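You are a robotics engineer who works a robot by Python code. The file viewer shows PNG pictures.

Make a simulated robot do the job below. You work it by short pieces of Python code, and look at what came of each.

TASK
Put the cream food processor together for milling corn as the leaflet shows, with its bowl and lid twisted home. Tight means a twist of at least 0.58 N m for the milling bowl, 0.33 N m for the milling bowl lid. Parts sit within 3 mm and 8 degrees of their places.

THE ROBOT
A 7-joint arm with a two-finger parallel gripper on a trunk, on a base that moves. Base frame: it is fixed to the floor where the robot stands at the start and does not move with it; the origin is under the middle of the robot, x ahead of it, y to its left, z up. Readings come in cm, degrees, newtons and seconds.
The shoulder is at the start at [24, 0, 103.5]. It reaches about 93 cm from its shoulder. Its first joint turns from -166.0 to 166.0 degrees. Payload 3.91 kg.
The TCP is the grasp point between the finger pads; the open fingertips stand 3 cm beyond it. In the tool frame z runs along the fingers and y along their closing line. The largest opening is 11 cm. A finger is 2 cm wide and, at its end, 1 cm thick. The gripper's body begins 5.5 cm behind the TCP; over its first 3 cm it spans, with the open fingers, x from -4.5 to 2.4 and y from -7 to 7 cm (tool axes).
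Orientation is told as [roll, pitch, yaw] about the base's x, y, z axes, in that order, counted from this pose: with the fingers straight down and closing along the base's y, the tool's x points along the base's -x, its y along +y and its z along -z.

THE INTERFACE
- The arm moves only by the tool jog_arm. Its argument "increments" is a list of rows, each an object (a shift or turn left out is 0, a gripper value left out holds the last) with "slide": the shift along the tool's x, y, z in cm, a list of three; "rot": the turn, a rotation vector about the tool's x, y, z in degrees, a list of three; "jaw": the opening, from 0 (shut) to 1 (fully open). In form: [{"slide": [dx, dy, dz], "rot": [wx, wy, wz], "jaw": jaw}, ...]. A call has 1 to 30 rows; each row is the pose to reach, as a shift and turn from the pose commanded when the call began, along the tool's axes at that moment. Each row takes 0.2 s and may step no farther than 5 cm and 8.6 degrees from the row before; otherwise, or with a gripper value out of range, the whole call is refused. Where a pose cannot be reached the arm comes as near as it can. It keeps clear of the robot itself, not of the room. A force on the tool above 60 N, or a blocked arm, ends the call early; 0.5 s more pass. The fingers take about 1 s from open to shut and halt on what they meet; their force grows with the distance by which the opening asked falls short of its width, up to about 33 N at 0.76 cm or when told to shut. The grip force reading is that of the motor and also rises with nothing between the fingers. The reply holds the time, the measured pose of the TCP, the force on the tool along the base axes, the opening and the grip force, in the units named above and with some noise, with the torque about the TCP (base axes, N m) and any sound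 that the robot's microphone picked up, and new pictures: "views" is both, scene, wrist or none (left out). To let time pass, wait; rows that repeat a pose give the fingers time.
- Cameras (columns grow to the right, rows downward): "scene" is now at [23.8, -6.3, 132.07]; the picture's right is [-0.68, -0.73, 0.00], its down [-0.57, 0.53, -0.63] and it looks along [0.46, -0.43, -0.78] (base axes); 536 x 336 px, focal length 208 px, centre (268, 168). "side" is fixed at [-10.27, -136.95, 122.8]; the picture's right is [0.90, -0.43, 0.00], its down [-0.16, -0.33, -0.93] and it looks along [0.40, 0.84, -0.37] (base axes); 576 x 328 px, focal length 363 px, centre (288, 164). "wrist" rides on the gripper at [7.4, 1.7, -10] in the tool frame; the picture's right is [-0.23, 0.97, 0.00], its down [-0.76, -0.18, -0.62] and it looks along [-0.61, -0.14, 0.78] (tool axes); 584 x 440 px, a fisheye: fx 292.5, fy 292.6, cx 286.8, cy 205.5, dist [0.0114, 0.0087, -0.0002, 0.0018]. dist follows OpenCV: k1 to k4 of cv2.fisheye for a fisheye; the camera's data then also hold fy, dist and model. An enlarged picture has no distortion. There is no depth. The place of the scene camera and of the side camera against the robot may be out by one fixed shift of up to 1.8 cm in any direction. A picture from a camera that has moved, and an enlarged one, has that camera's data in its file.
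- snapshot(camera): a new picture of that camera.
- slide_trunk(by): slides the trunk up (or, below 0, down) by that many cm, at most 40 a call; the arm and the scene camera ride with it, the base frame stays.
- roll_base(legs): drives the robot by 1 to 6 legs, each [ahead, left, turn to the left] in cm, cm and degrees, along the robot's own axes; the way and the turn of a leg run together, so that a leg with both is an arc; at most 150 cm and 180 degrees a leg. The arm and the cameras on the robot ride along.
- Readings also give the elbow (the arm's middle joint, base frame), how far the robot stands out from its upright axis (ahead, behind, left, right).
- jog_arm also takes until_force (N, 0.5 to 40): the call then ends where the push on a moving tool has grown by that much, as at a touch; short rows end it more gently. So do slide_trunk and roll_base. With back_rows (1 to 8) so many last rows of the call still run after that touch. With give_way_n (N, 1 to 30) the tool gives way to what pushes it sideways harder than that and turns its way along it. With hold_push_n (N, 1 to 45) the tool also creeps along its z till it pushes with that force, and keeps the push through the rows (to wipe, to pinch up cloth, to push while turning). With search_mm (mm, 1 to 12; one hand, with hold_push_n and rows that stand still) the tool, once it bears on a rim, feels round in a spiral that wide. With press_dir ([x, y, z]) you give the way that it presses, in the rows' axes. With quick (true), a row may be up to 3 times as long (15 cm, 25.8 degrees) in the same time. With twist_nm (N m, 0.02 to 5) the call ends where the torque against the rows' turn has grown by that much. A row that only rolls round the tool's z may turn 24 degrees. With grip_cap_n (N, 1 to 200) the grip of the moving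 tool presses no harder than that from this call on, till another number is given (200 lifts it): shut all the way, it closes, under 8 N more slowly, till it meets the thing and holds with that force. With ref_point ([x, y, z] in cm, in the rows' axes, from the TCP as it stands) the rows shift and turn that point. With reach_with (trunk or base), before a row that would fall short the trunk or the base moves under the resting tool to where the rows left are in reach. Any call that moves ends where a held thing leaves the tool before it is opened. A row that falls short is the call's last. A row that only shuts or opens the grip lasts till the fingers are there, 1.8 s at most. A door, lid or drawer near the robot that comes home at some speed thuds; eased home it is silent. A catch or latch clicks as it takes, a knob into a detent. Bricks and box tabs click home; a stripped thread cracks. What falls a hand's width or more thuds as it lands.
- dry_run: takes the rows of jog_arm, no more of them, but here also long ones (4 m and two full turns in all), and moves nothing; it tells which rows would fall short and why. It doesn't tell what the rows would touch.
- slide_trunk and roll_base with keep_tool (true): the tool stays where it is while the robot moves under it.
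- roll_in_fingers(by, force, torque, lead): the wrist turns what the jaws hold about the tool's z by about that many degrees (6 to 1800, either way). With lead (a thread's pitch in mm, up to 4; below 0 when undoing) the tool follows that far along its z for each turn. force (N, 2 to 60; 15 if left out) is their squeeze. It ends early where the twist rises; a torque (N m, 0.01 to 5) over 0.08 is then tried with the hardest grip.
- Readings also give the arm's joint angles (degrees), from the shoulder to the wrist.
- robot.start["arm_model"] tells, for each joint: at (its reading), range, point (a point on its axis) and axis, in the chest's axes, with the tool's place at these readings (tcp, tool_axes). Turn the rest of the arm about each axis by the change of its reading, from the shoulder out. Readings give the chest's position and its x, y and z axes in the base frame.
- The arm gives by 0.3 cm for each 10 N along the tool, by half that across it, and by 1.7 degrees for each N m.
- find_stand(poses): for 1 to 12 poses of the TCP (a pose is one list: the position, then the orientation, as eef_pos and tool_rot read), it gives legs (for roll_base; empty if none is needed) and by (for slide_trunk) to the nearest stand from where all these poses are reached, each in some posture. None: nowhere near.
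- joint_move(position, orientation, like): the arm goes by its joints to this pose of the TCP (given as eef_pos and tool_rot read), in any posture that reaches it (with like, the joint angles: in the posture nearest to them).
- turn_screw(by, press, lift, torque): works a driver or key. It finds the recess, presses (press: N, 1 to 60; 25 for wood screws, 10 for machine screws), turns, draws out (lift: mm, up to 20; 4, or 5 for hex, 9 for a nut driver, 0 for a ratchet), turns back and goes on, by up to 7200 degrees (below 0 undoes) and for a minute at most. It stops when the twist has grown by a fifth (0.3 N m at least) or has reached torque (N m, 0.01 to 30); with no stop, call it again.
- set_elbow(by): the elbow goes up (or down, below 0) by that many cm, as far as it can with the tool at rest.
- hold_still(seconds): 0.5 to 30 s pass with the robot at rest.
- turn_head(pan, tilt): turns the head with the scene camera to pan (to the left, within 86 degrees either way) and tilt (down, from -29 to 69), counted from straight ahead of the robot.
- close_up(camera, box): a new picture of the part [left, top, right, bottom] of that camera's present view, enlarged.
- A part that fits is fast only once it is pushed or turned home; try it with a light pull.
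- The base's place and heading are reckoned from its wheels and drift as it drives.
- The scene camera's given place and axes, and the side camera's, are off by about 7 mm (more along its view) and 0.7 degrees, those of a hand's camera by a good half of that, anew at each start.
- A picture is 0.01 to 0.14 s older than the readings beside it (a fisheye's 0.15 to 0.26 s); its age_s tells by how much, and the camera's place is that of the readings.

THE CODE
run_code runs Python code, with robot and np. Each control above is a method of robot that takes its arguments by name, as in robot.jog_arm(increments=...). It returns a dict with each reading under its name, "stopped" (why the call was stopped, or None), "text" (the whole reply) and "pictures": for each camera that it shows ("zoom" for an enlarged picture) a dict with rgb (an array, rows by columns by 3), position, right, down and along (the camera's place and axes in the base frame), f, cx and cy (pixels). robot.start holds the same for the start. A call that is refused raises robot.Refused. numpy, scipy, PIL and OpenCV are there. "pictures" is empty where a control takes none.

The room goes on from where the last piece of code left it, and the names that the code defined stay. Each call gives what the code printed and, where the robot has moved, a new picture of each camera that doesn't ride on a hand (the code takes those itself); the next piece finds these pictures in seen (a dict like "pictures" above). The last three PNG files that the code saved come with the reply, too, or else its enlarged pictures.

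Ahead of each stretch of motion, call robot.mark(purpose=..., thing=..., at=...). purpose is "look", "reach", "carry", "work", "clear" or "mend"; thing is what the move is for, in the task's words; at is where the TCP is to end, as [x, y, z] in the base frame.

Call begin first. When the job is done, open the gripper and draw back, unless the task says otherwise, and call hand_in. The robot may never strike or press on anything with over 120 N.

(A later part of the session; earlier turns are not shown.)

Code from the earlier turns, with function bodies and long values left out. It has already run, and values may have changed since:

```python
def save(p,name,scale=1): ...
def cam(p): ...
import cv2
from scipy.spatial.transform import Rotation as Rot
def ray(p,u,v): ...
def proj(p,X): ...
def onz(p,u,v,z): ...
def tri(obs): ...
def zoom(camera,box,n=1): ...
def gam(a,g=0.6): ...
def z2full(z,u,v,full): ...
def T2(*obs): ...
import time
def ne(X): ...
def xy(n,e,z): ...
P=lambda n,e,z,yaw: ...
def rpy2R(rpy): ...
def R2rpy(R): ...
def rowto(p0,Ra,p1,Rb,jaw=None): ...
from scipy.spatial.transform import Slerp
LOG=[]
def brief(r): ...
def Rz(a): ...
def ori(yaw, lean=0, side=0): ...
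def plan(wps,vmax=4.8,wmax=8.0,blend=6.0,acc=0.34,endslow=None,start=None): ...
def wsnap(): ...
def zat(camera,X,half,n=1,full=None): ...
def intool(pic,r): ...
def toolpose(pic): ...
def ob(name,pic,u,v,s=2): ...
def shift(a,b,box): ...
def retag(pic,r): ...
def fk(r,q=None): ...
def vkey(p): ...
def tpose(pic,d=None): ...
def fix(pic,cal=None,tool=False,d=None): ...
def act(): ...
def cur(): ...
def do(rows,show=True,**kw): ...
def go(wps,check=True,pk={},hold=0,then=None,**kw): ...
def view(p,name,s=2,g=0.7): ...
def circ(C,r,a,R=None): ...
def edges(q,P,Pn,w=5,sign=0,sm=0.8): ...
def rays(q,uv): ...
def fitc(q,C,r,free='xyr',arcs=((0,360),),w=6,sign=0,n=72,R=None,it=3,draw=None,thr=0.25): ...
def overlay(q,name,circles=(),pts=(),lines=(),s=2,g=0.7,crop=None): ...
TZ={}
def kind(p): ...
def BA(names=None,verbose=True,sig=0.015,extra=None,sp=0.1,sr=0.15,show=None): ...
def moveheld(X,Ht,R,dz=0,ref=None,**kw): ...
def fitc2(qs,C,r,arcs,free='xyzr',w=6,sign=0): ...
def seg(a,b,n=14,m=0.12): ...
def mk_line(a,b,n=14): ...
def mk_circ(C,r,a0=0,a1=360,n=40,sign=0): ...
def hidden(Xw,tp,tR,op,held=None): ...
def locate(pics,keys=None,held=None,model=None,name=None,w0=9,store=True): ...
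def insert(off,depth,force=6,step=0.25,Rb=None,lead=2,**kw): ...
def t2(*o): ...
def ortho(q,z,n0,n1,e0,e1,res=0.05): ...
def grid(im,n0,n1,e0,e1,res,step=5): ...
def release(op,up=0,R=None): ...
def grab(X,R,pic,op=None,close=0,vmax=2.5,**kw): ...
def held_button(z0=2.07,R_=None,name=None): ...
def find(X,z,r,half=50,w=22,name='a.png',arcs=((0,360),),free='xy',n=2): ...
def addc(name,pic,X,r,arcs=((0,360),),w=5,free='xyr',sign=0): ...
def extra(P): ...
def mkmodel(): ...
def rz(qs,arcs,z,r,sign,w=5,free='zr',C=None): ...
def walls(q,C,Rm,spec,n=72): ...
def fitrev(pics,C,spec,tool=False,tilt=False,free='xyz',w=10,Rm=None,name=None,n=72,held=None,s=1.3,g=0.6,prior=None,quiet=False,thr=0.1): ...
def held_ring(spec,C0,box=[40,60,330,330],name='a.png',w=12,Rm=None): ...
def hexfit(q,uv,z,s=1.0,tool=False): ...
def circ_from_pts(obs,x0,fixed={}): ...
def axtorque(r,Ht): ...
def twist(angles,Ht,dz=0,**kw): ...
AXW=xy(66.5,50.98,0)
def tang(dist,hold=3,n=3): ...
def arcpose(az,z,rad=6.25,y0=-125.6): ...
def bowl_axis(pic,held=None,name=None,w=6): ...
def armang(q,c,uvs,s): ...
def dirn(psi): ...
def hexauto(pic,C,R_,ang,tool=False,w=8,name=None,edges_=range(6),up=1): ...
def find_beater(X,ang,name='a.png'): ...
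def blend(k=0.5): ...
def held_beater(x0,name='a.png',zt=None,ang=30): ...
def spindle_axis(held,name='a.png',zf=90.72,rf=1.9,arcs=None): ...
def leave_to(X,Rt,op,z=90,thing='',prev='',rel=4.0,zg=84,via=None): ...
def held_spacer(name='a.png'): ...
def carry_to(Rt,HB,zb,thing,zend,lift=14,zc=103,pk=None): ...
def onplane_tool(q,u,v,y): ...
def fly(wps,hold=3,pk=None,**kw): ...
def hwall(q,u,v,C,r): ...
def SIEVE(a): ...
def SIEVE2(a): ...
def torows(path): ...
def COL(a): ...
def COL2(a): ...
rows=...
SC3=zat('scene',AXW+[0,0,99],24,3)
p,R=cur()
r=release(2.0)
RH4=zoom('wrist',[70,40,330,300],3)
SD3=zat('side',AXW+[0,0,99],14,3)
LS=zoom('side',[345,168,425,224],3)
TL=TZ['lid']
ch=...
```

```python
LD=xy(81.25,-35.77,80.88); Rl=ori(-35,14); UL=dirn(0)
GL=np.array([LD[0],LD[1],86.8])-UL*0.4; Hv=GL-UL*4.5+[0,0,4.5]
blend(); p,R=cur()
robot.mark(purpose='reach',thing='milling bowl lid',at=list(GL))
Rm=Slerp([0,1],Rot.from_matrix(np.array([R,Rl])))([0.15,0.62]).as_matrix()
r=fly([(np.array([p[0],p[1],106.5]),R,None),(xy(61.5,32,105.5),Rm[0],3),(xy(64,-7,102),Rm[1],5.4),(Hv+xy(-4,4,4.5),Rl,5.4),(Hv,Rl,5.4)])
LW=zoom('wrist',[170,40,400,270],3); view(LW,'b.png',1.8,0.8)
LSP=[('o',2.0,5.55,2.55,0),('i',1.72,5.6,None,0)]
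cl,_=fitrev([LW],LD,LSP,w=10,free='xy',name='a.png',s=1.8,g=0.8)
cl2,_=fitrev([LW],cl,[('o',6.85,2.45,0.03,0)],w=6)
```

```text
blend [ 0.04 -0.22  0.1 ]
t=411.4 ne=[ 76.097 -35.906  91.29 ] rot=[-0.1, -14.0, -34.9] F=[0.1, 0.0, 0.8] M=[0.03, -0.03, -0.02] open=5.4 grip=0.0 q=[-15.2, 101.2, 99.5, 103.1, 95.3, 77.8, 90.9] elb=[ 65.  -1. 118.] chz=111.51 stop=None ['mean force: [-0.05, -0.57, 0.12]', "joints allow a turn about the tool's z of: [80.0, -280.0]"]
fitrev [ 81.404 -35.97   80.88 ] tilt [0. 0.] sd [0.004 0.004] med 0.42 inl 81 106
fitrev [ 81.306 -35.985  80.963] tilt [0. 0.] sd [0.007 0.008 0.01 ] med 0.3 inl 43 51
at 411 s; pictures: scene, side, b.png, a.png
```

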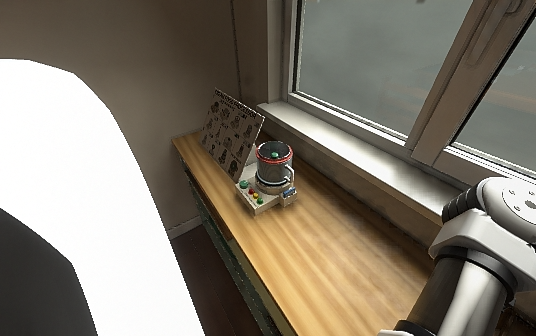

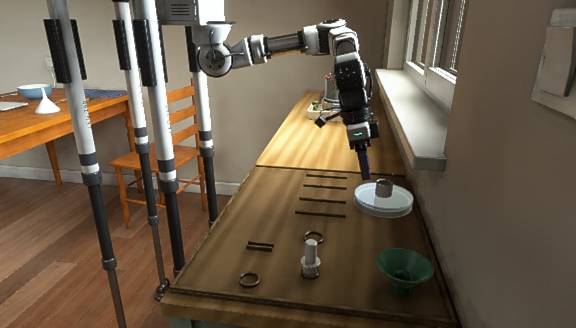

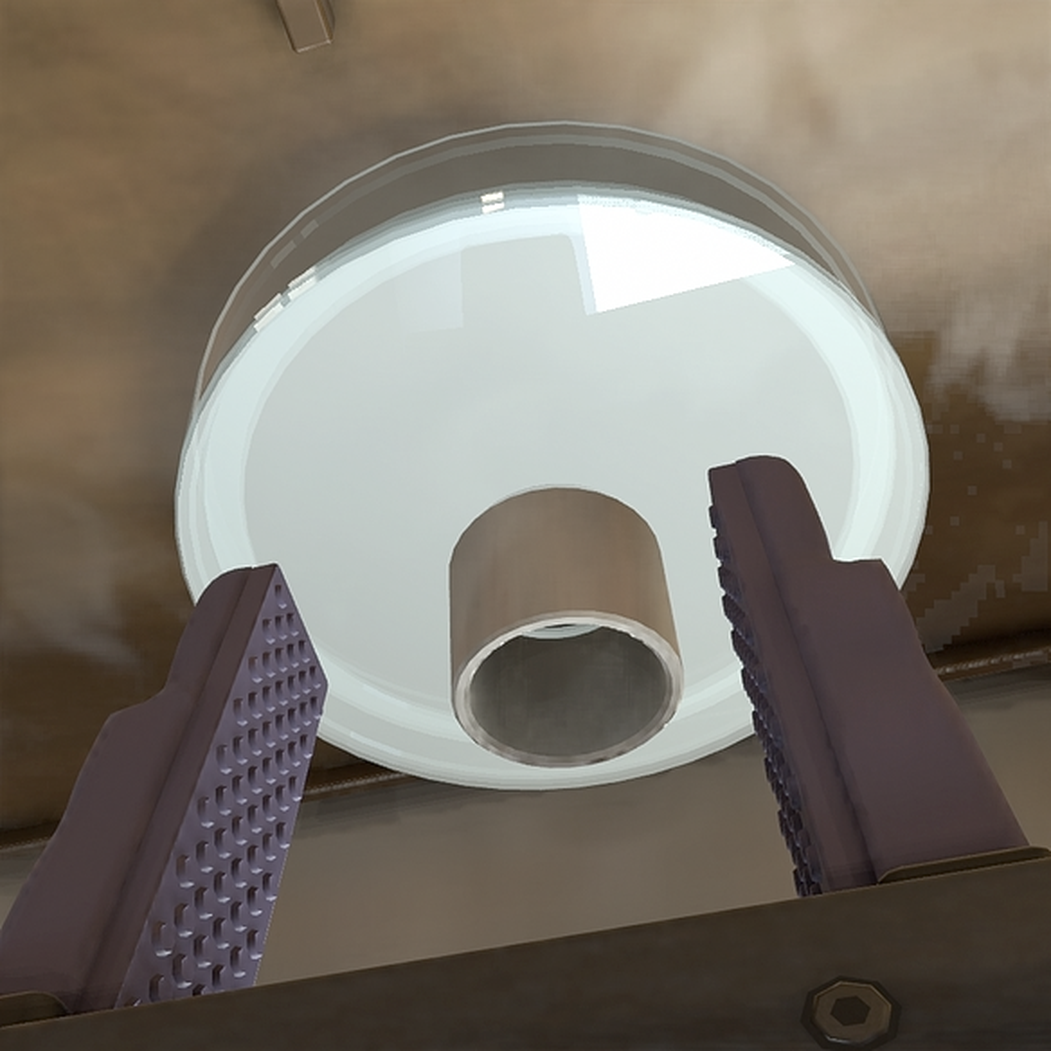

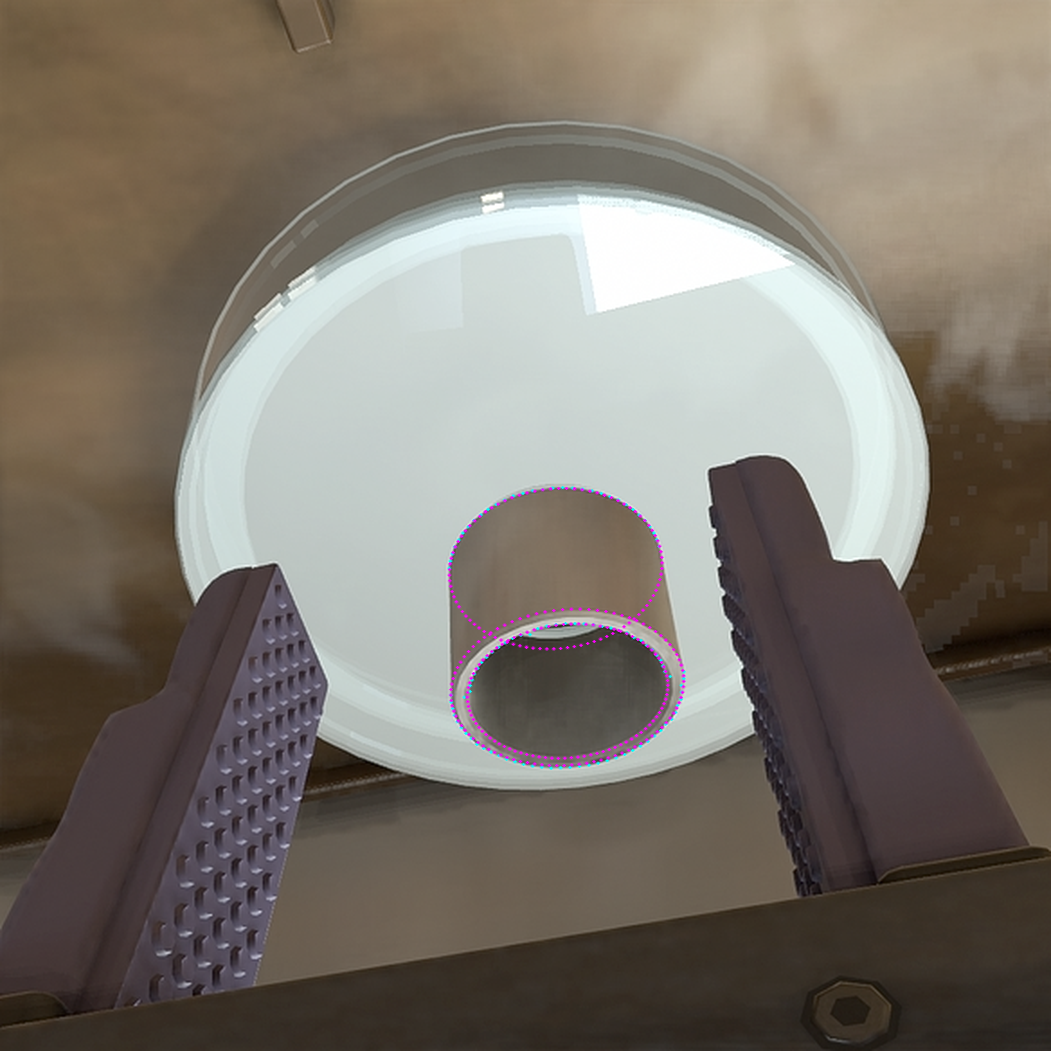

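```python
blend()
GL=xy(81.33-0.42,-35.98,86.85)
r=grab(GL,Rl,LW,op=5.2,vmax=2.2)
LH=zoom('wrist',[140,20,440,320],3); tp,tR=tpose(LH)
c1,_=fitrev([LH],cl2,[('o',6.85,2.45,0.03,0)],w=8,name='a.png',s=1.8,g=0.8)
c2,R2=fitrev([LH],c1,[('o',6.85,2.45,0.03,0),('o',2.0,5.55,2.55,0)],w=4,tilt=True,name='b.png',s=1.8,g=0.8)
print(tR.T@(c1-tp),tR.T@(c2-tp),tR.T@R2[:,2])
```

```text
blend [ 0.01 -0.02 -0.14]
t=413.3 ne=[ 80.97  -35.961  86.98 ] rot=[-0.1, -14.0, -35.3] F=[0.4, -0.6, 0.9] M=[0.06, 0.04, -0.02] open=3.92 grip=32.8 q=[-13.1, 96.9, 103.3, 93.6, 98.0, 74.0, 97.8] elb=[ 66.  -2. 115.] chz=111.51 stop=None ["joints allow a turn about the tool's z of: [70.0, -290.0]"]
fitrev [ 81.238 -35.724  80.947] tilt [0. 0.] sd [0.004 0.004 0.007] med 0.24 inl 49 50
fitrev [ 81.23  -35.729  80.998] tilt [0.176 0.499] sd [0.006 0.005 0.006 0.101 0.092] med 0.29 inl 95 104
[1.22  0.029 5.932] [1.215 0.025 5.881] [-0.25   0.001 -0.968]
at 413 s; pictures: scene, side, a.png, b.png
```

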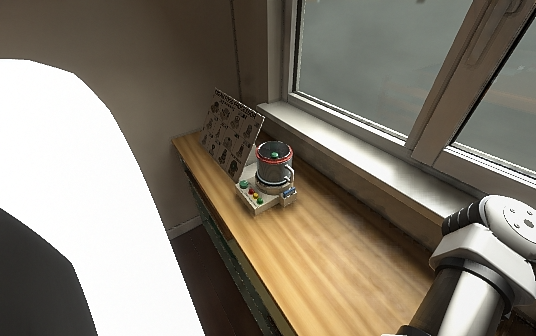

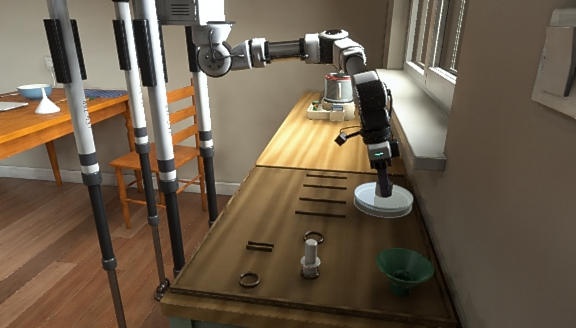

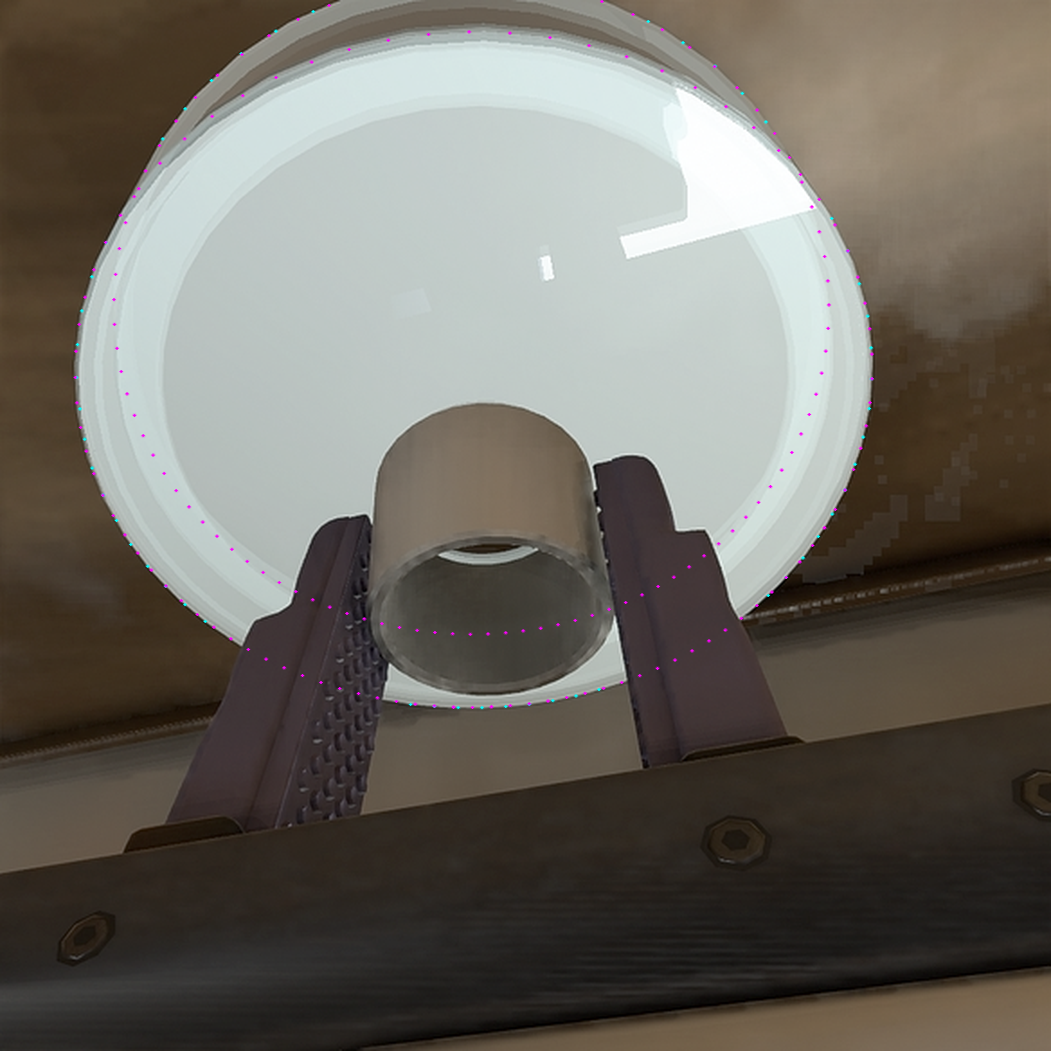

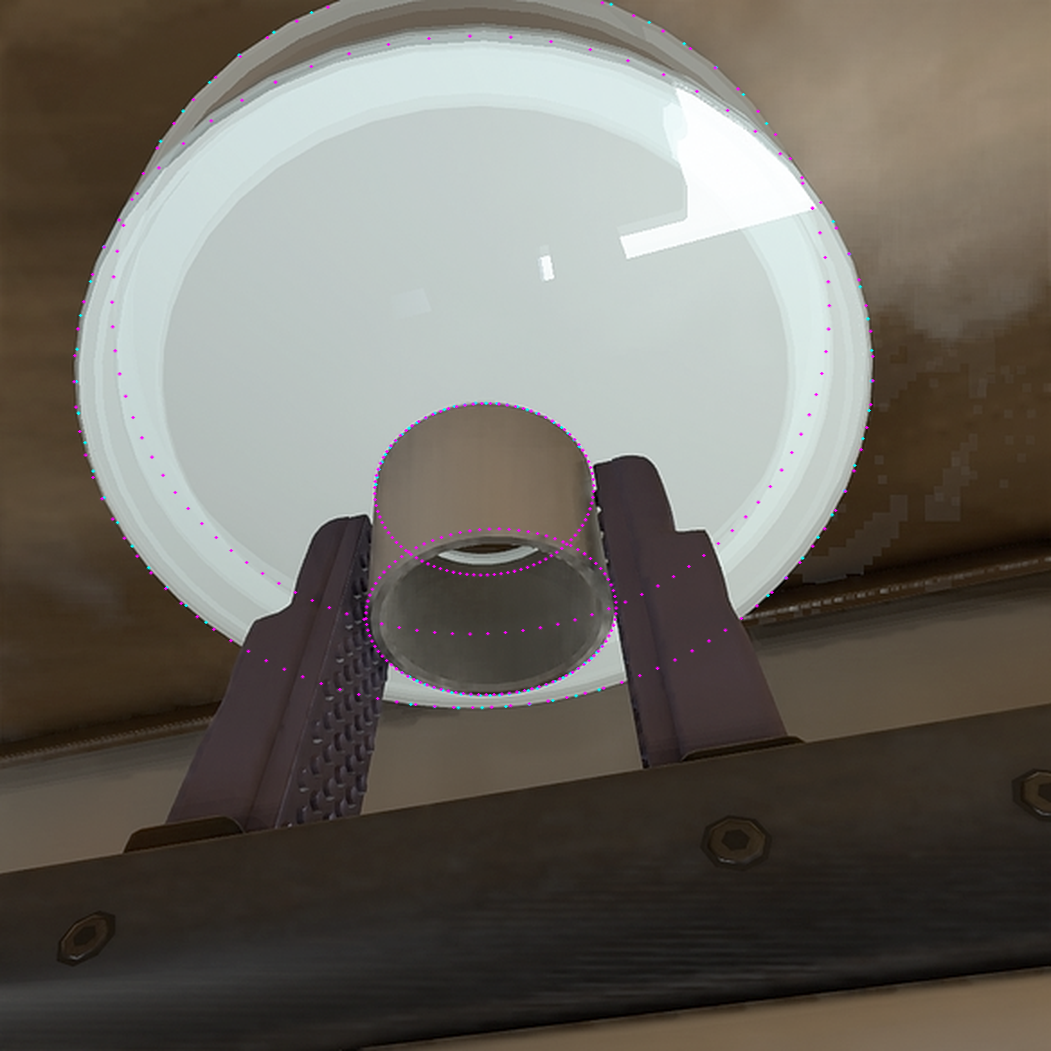

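```python
HBL=np.array([1.22,0.03,5.92]); UPL=tR.T@np.array([0,0,1.]); print(UPL)
Rt=ori(115,14.0)
robot.mark(purpose='carry',thing='milling bowl lid',at=list(AXW+[0,0,97.6]-Rt@HBL))
blend(); p,R=cur(); T=AXW+xy(0,0.05,99.55)-Rt@HBL; print(ne(T))
Rm=Slerp([0,1],Rot.from_matrix(np.array([R,Rt])))([0.1,0.5,0.92]).as_matrix()
r=fly([(p-UL*5+[0,0,5.2],R,None),(xy(70,-26,99),Rm[0],None),(xy(64,2,106),Rm[1],None),(T+xy(-1,-14,3),Rm[2],None),(T+[0,0,2.6],Rt,None),(T,Rt,None)],pk=dict(vmax=4.8,blend=4,acc=0.4,endslow=0.25))
LH2=zoom('wrist',[130,0,440,310],3); view(LH2,'a.png',1.9,1.0)
SD3=zat('side',AXW+[0,0,100],14,3); view(SD3,'b.png',2,0.8)
SC3=zat('scene',AXW+[0,0,99],24,3); view(SC3,'c.png',2,0.8)
```

```text
[-0.242 -0.002 -0.97 ]
blend [0.15 0.02 0.28]
[ 66.73   50.932 105.589]
t=419.2 ne=[ 66.818  51.181 105.61 ] rot=[0.1, -14.2, 114.9] F=[-0.4, 0.7, -1.3] M=[-0.02, -0.02, -0.02] open=3.92 grip=32.9 q=[-72.7, 104.7, 97.2, 38.0, 88.3, 103.0, 67.1] elb=[ 44.  26. 120.] chz=111.41 stop=None ['mean force: [-0.46, 0.01, -1.32]', "joints allow a turn about the tool's z of: [100.0, -240.0]"]
at 419 s; pictures: scene, side, a.png, b.png, c.png
```

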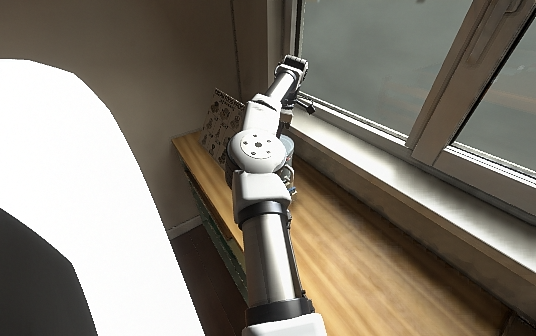

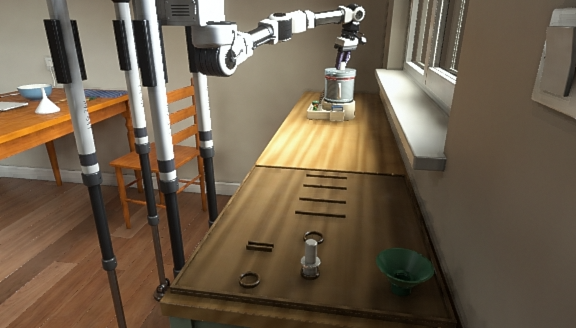

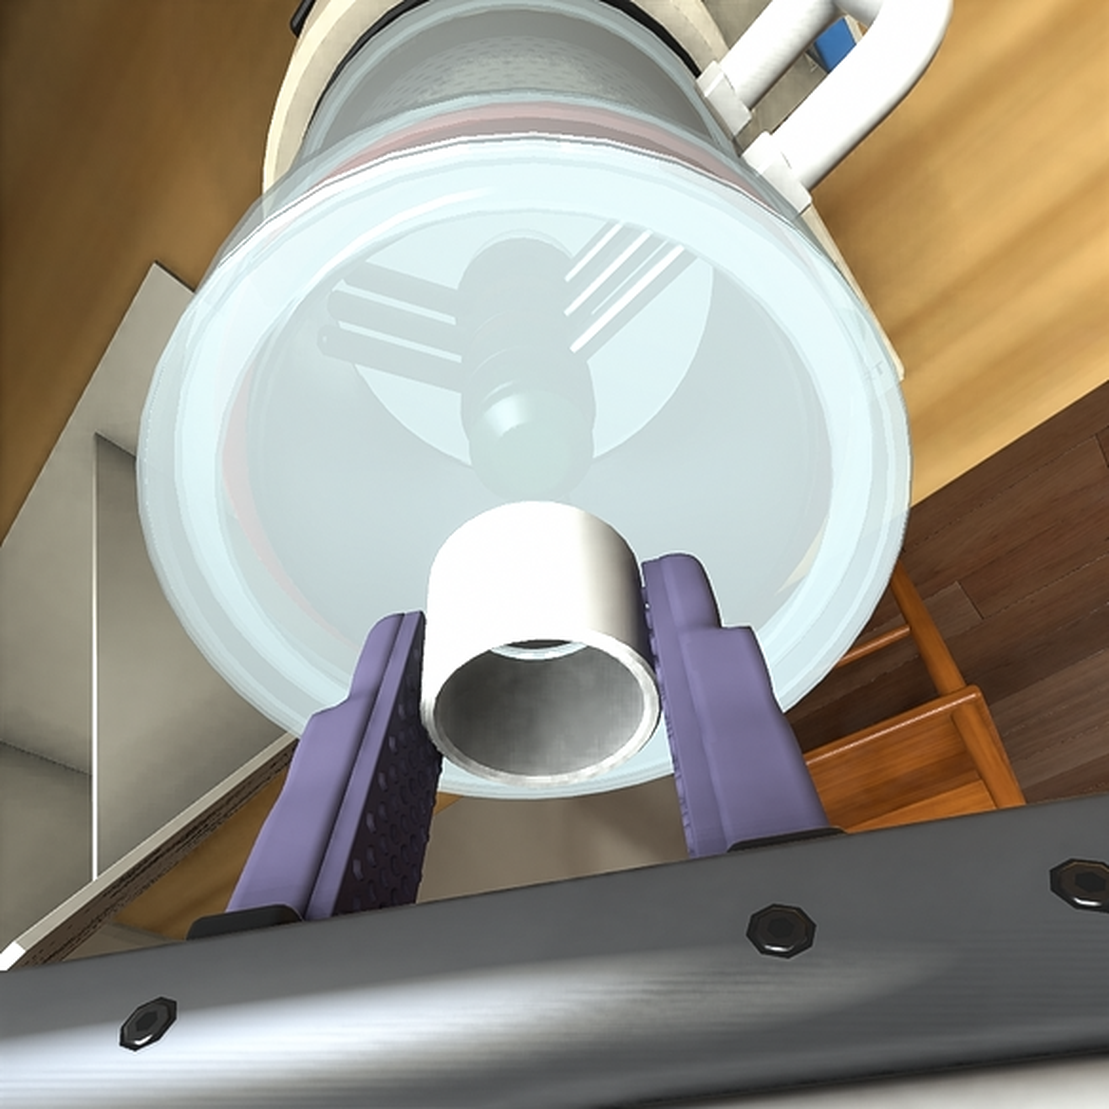

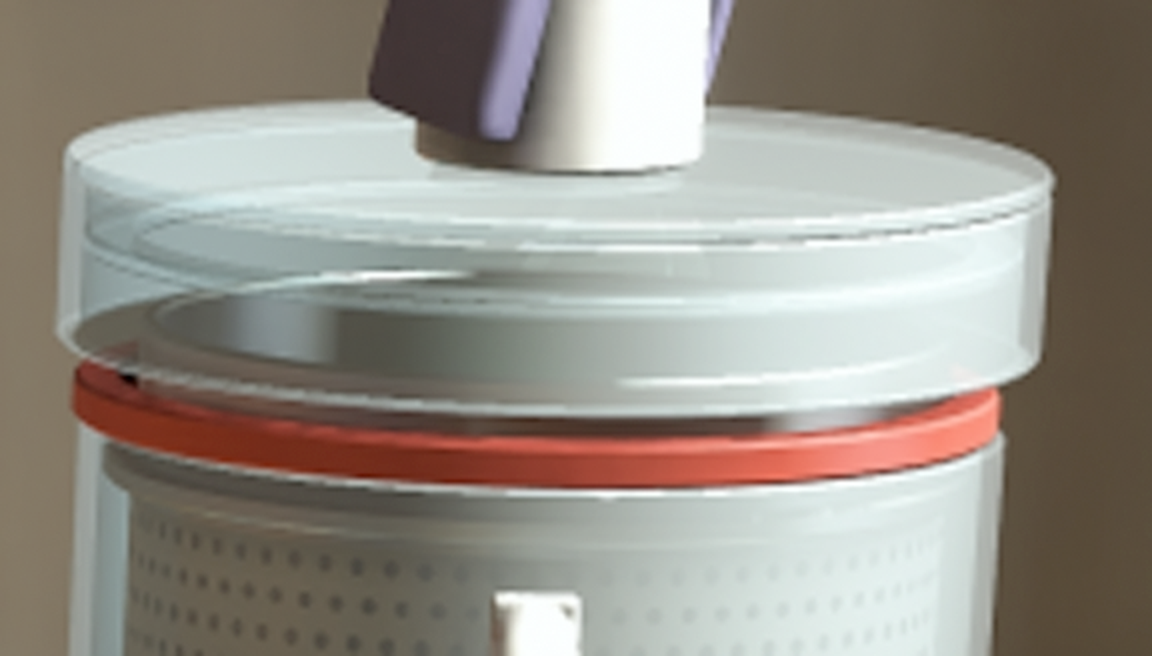

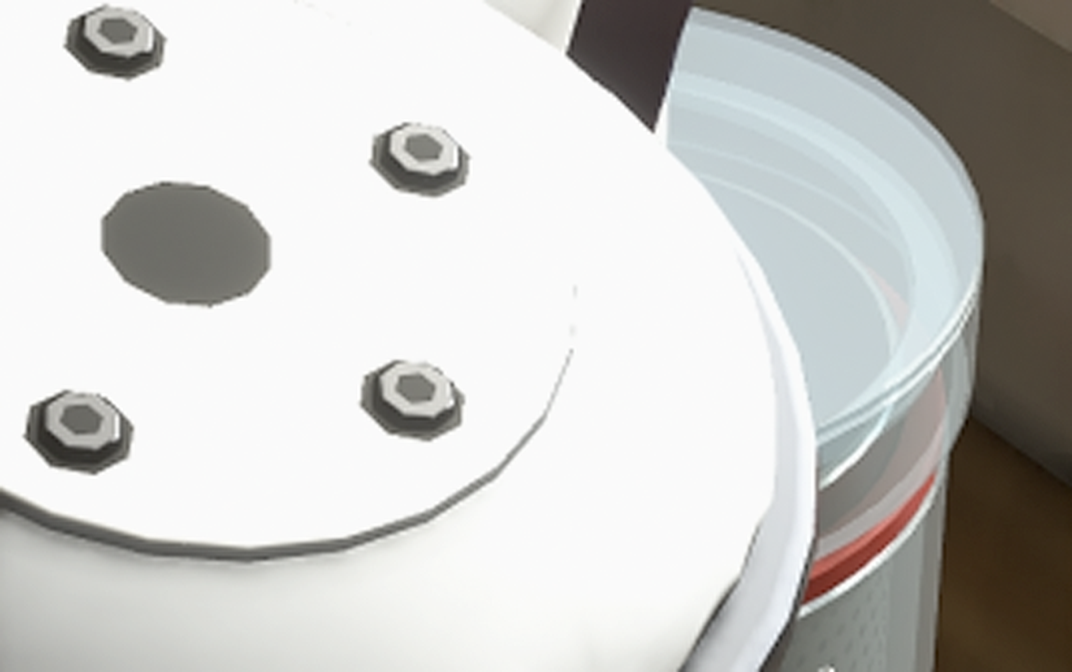

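```python
tp,tR=tpose(LH2)
lidb=tp+tR@HBL
c2,R2=fitrev([LH2],lidb,[('o',6.85,2.45,0.03,0),('o',2.0,5.55,2.55,0)],w=4,tilt=True); print('pred',ne(lidb),'axis',ne(R2[:,2]))
TW=zoom('wrist',[190,0,370,180],3); o=fix(TW)['position']; a=np.degrees(np.arctan2(*(o-AXW)[1::-1]))
cb_,_=fitrev([TW],AXW+xy(0,0.05,88.65),[('c',6.45,0.58,None,0,((a-50,a+42),)),('c',6.45,9.7,None,0,((a-35,a+35),))],w=10,name='a.png',s=1.9,g=1.2)
CW=zat('wrist',AXW+[0,0,96.5],34,3); im=CW['rgb'].astype(float); lo,hi=np.percentile(im,(3,90)); CW2=dict(CW); CW2['rgb']=np.clip((im-lo)/(hi-lo)*255,0,255).astype(np.uint8)
ck,_=fitrev([CW2],AXW+xy(0,0.05,96.0),[('o',1.36,1.41,0.02,0)],w=14,free='xy',name='b.png',s=1.6,g=1.0)
```

```text
fitrev [66.458 51.281 99.52 ] tilt [0.079 0.086] sd [0.005 0.006 0.007 0.083 0.089] med 0.4 inl 87 109
pred [66.483 51.233 99.551] axis [ 0.002 -0.     1.   ]
fitrev [66.83  50.943 90.342] tilt [0. 0.] sd [0.007 0.014 0.083] med 0.3 inl 14 15
fitrev [66.55  51.023 96.   ] tilt [0. 0.] sd [0.001 0.001] med 0.93 inl 37 70
at 419 s; pictures: a.png, b.png
```

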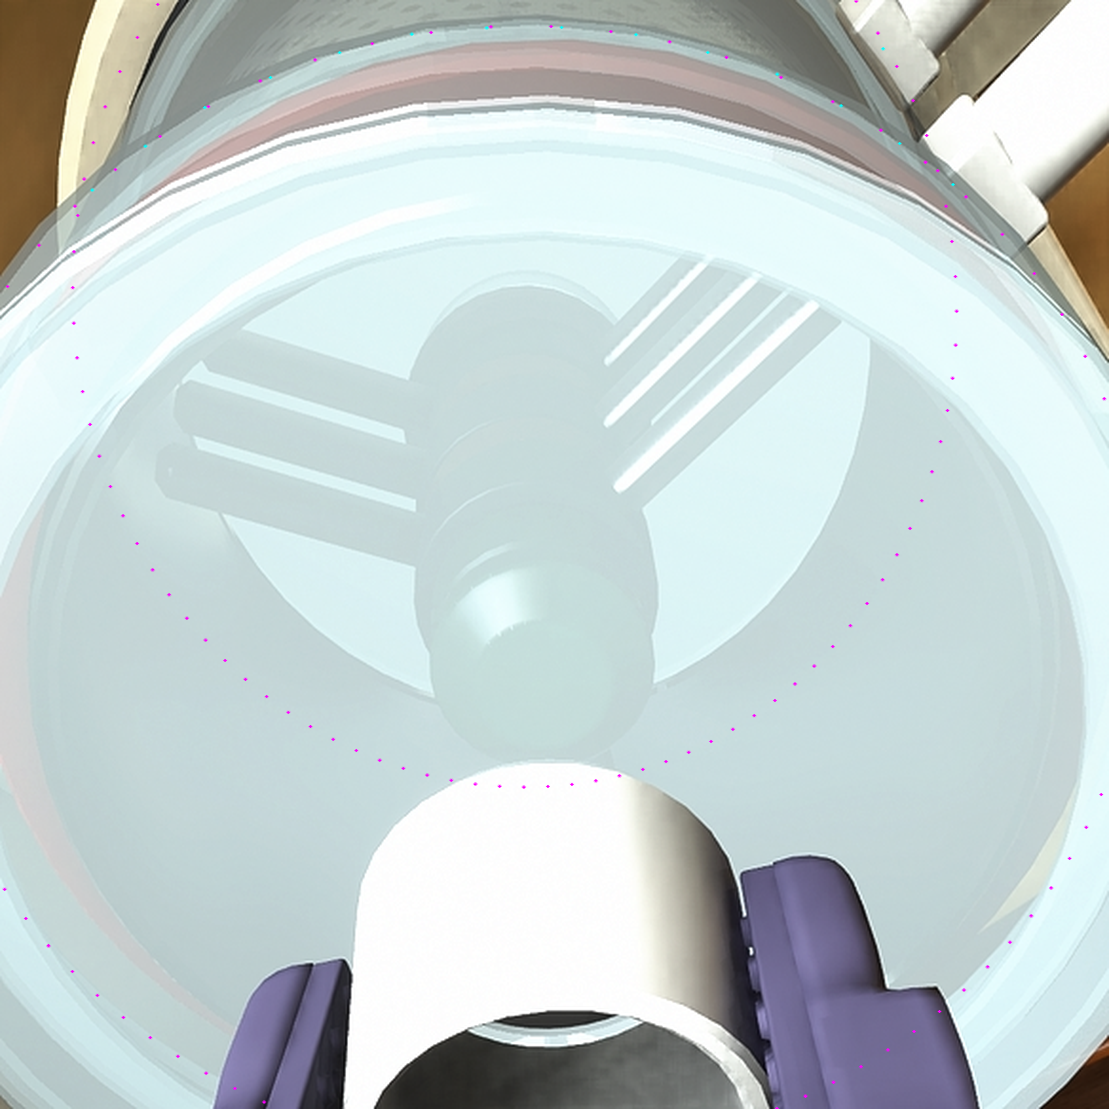

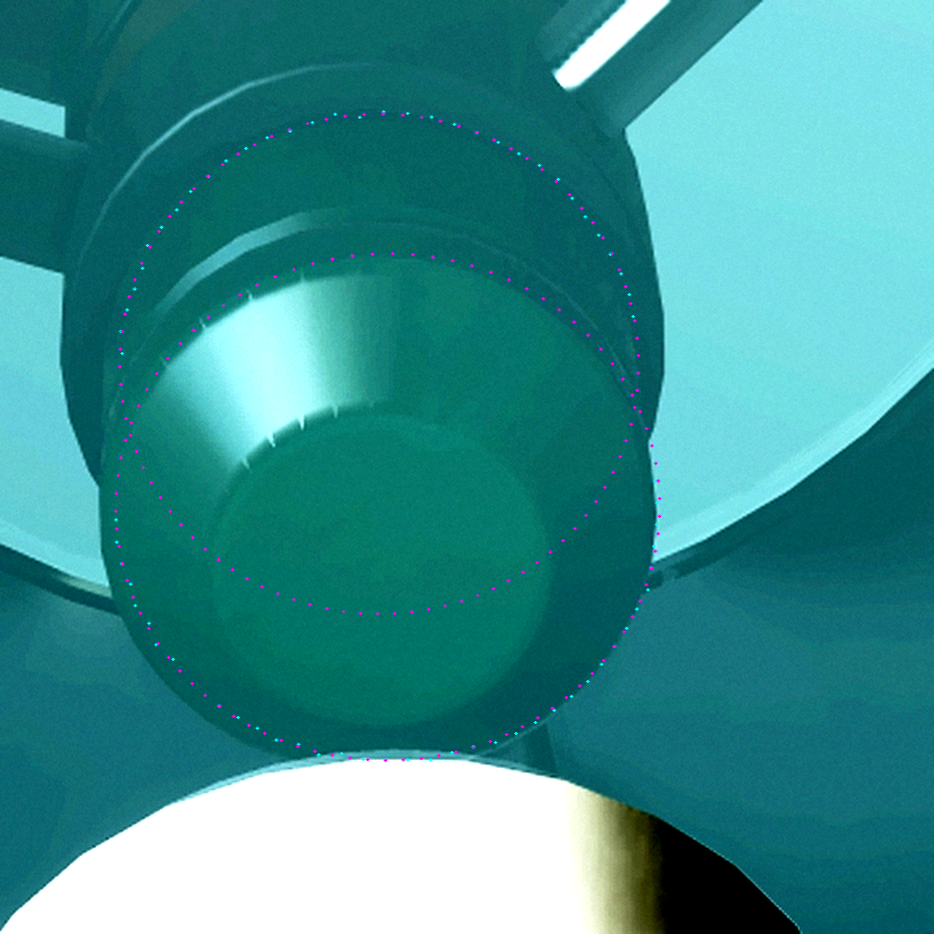

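```python
r=insert(xy(-0.04,-0.12,0),2.6,force=7,step=0.25,lead=2); time.sleep(0.3)
tp,tR=act(); print('skirt bottom',ne(tp+tR@HBL))
LH3=zoom('wrist',[130,0,440,310],3); view(LH3,'a.png',1.6,1.0)
c2,R2=fitrev([LH3],tp+tR@HBL,[('o',6.85,2.45,0.03,0),('o',2.0,5.55,2.55,0)],w=4,tilt=True)
SD3=zat('side',AXW+[0,0,100],14,3); view(SD3,'b.png',2,0.8)
```

```text
t=421.2 ne=[ 66.843  50.918 104.12 ] rot=[0.1, -14.2, 114.9] F=[1.4, 1.1, -1.0] M=[-0.31, 0.57, 0.05] open=3.92 grip=32.6 q=[-73.9, 103.8, 97.3, 40.7, 88.4, 101.9, 65.5] elb=[ 43.  26. 120.] chz=111.4 stop=stopped in row 8: the force on the tool changed by as much as was asked; the commanded pose now lies on the row's line, as far along as the tool got ["joints allow a turn about the tool's z of: [100.0, -230.0]", "stopped in row 8: the force on the tool changed by as much as was asked; the commanded pose now lies on the row's line, as far along as the tool got"]
went [ 0.014 -0.175 -1.433]
skirt bottom [66.547 51.045 98.135]
fitrev [66.499 51.15  98.163] tilt [-0.041  0.125] sd [0.004 0.005 0.006 0.078 0.088] med 0.31 inl 90 109
at 421 s; pictures: scene, side, a.png, b.png
```

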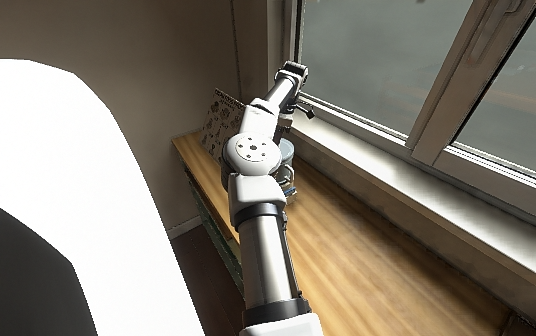

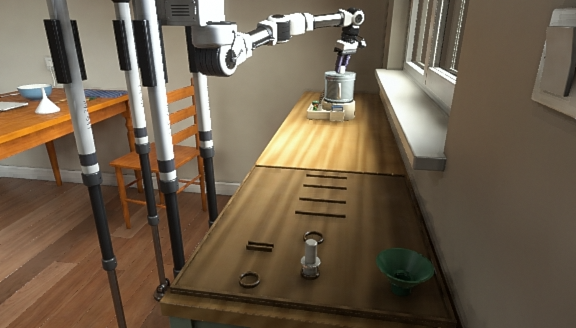

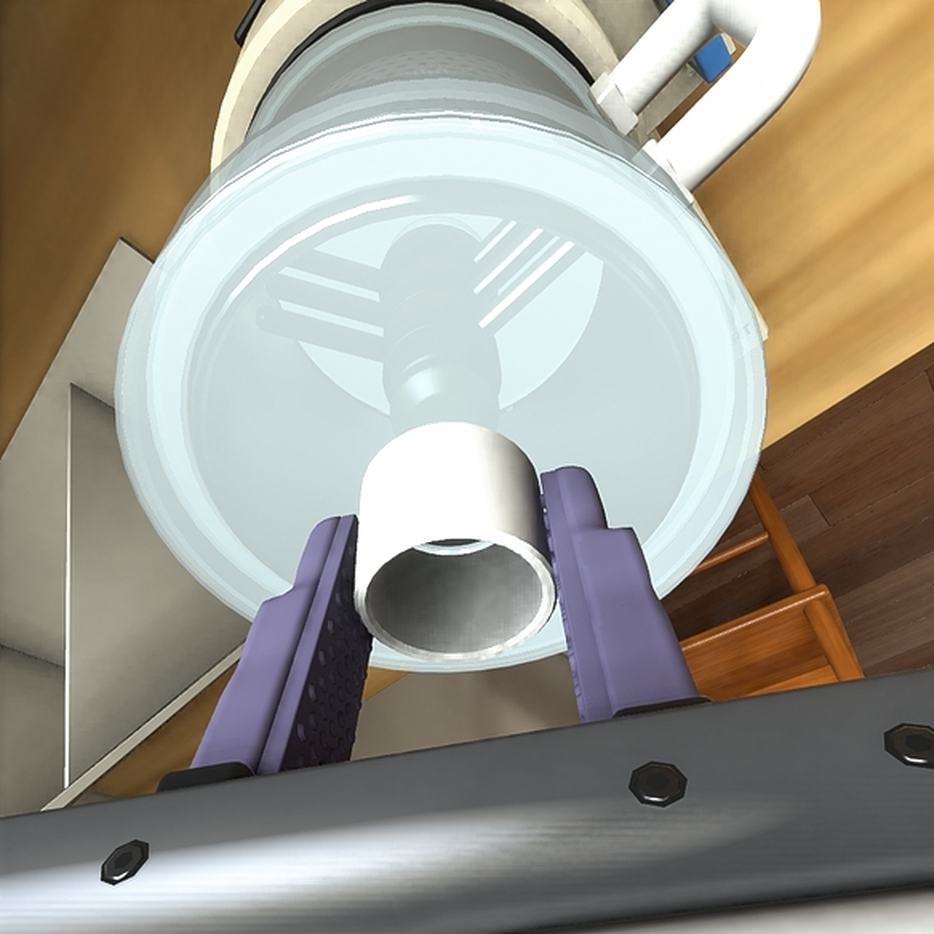

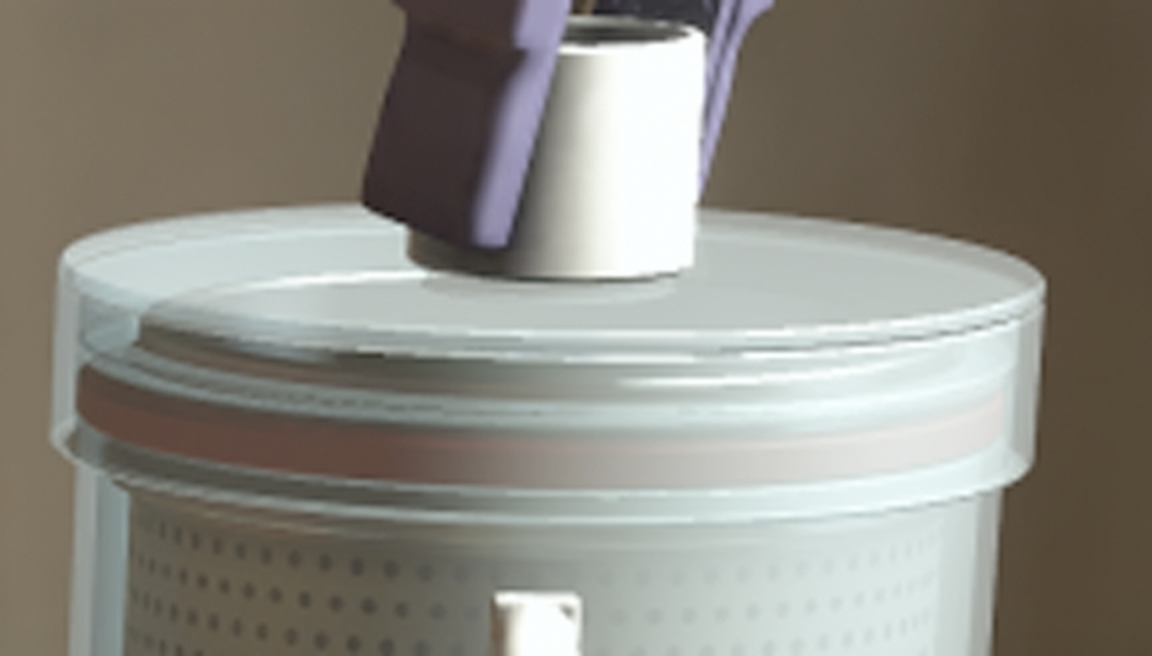

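```python
r=robot.hold_still(seconds=0.5); print(r['text'])
print([ (round(l['time'],1),l['moment'],l['ft_force'],l['tool_rot'],l['eef_pos'][2]) for l in LOG if 160<l['time']<200])
```

```text
time: 421.8
eef_pos: [83.96, 3.37, 104.13]
tool_rot: [0.2, -14.2, 114.9]
ft_force: [0.2, 0.3, -1.5]
mean force: [-0.64, 0.07, -2.13]
moment: [-0.33, 0.36, -0.03]
opening: 3.92
grip_force: 32.9
joint angles: [-73.9, 103.8, 97.3, 40.7, 88.4, 101.9, 65.5]
elbow: [50.24, -3.8, 119.59]
trunk travel left (down, up): [-62.9, 5.4]
robot x, y, heading: [0.92, -9.38, -34.9]
stands out: [70.8, 34.0, 63.1, 34.0]
chest position: [12.58, -17.21, 111.41]
chest axes: [[0.8202, -0.572, -0.0001], [0.572, 0.8202, -0.0001], [0.0002, 0.0, 1.0]]
head pan, tilt: [54.9, 39.9]
[(163.7, [-0.12, 0.08, 0.0], [0.8, -0.4, -2.2], [0.2, 0.2, 144.9], 100.4), (166.4, [0.0, 0.06, 0.05], [-1.4, -0.3, -2.5], [0.1, 0.2, 145.0], 97.96), (167.7, [-0.04, 0.12, 0.02], [-2.1, -3.0, 4.6], [0.1, 0.2, 144.9], 97.96), (173.9, [0.04, 0.0, 0.27], [-1.0, -2.9, 1.6], [-0.1, 0.1, 92.4], 97.92), (175.2, [0.03, 0.02, 0.27], [-1.3, -5.6, 3.8], [-0.1, 0.1, 89.3], 97.92), (176.5, [0.06, 0.04, 0.23], [-4.4, -10.2, 3.1], [0.0, 0.0, 89.0], 97.92), (178.4, [-0.06, 0.03, -0.03], [4.8, 2.0, 1.0], [-0.1, 0.1, 98.9], 97.74), (180.3, [0.03, 0.02, 0.03], [-0.8, -0.7, -1.6], [0.0, 0.1, 117.1], 97.8), (183.3, [-0.03, -0.02, -0.04], [0.4, 0.6, -1.6], [0.2, 0.1, 153.3], 98.17), (184.5, [-0.11, 0.07, -0.01], [-0.4, 0.0, -2.6], [0.4, 0.0, 153.3], 99.25), (187.1, [0.04, 0.16, -0.03], [0.0, 0.1, -2.3], [0.2, 0.1, 107.0], 99.22), (188.7, [-0.01, 0.05, 0.04], [-4.2, -1.3, 3.0], [0.0, 0.0, 107.1], 98.03), (193.8, [0.11, -0.08, 0.17], [-4.0, -1.3, -0.5], [0.0, 0.0, 52.7], 97.72), (194.9, [0.01, 0.0, -0.01], [0.0, -0.1, 0.3], [0.0, 0.0, 52.5], 97.74), (198.6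, [0.0, -0.01, -0.02], [-0.4, -0.3, -0.4], [0.0, 0.0, 73.0], 100.69)]
at 422 s; pictures: scene, side
```

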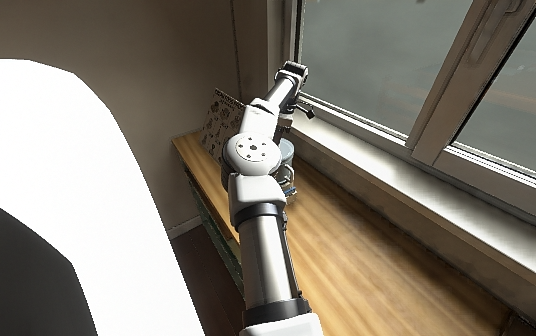

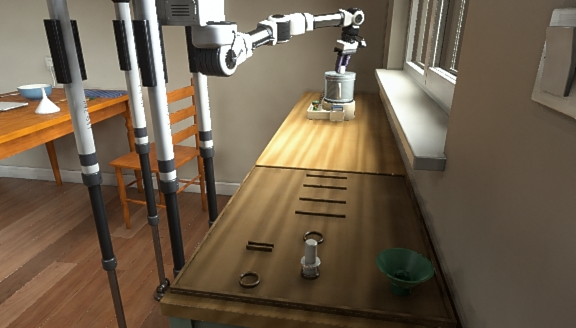

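```python
def twistv(angles,dz=0,**kw):
    p,R=cur(); c=p+R@HBL; rows=[]
    for a in angles:
        Q=Rz(-a); rows.append(rowto(p,R,c+Q@(p-c)-[0,0,dz*a/angles[-1]],Q@R))
    r=do(rows,**kw); print('yaw',R2rpy(act()[1])[2].round(2),'z',act()[0][2].round(2),'axis torque',round(axtorque(r,HBL*[1,1,1]),3)); return r
robot.mark(purpose='work',thing='milling bowl lid',at=list(cur()[0]-[0,0,0.3]))
r=twistv([1,2.5,4.5,6.5,8.5,10.5,12.5,14.5,16.5,18.5,20.5,22.5,24,25.2,26],dz=0.15,twist_nm=0.15); time.sleep(0.3)
SD4=zat('side',AXW+[0,0,100],14,3); view(SD4,'b.png',2,0.8)
LH4=zoom('wrist',[130,0,440,310],3); view(LH4,'a.png',1.4,1.0)
def vshift(A,B,box):
    a=cv2.cvtColor(A['rgb'],cv2.COLOR_RGB2GRAY).astype(np.float32); b=cv2.cvtColor(B['rgb'],cv2.COLOR_RGB2GRAY).astype(np.float32)
    x0,y0,x1,y1=box; m=cv2.matchTemplate(b[y0-15:y1+15,x0-15:x1+15],a[y0:y1,x0:x1],cv2.TM_CCOEFF_NORMED); i,j=np.unravel_index(m.argmax(),m.shape)
    f=lambda u,v,w:(u-w)/(2*(u-2*v+w))
    return (j-15+f(*m[i,j-1:j+2]))/36.2,(i-15+f(*m[i-1:i+2,j]))/36.2
print(vshift(SD3,SD4,(420,105,535,150)))
```

```text
t=424.9 ne=[ 66.771  50.672 104.08 ] rot=[0.0, -14.1, 89.4] F=[0.7, 0.4, 0.0] M=[0.01, -0.05, 0.05] open=3.91 grip=33.2 q=[-80.4, 104.7, 95.5, 52.7, 89.1, 96.0, 84.8] elb=[ 40.  27. 120.] chz=111.41 stop=None ["joints allow a turn about the tool's z of: [80.0, -250.0]"]
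yaw 89.39 z 104.08 axis torque 0.052
(np.float64(-0.0074314568912126735), np.float64(0.11252021983018895))
at 425 s; pictures: scene, side, b.png, a.png
```

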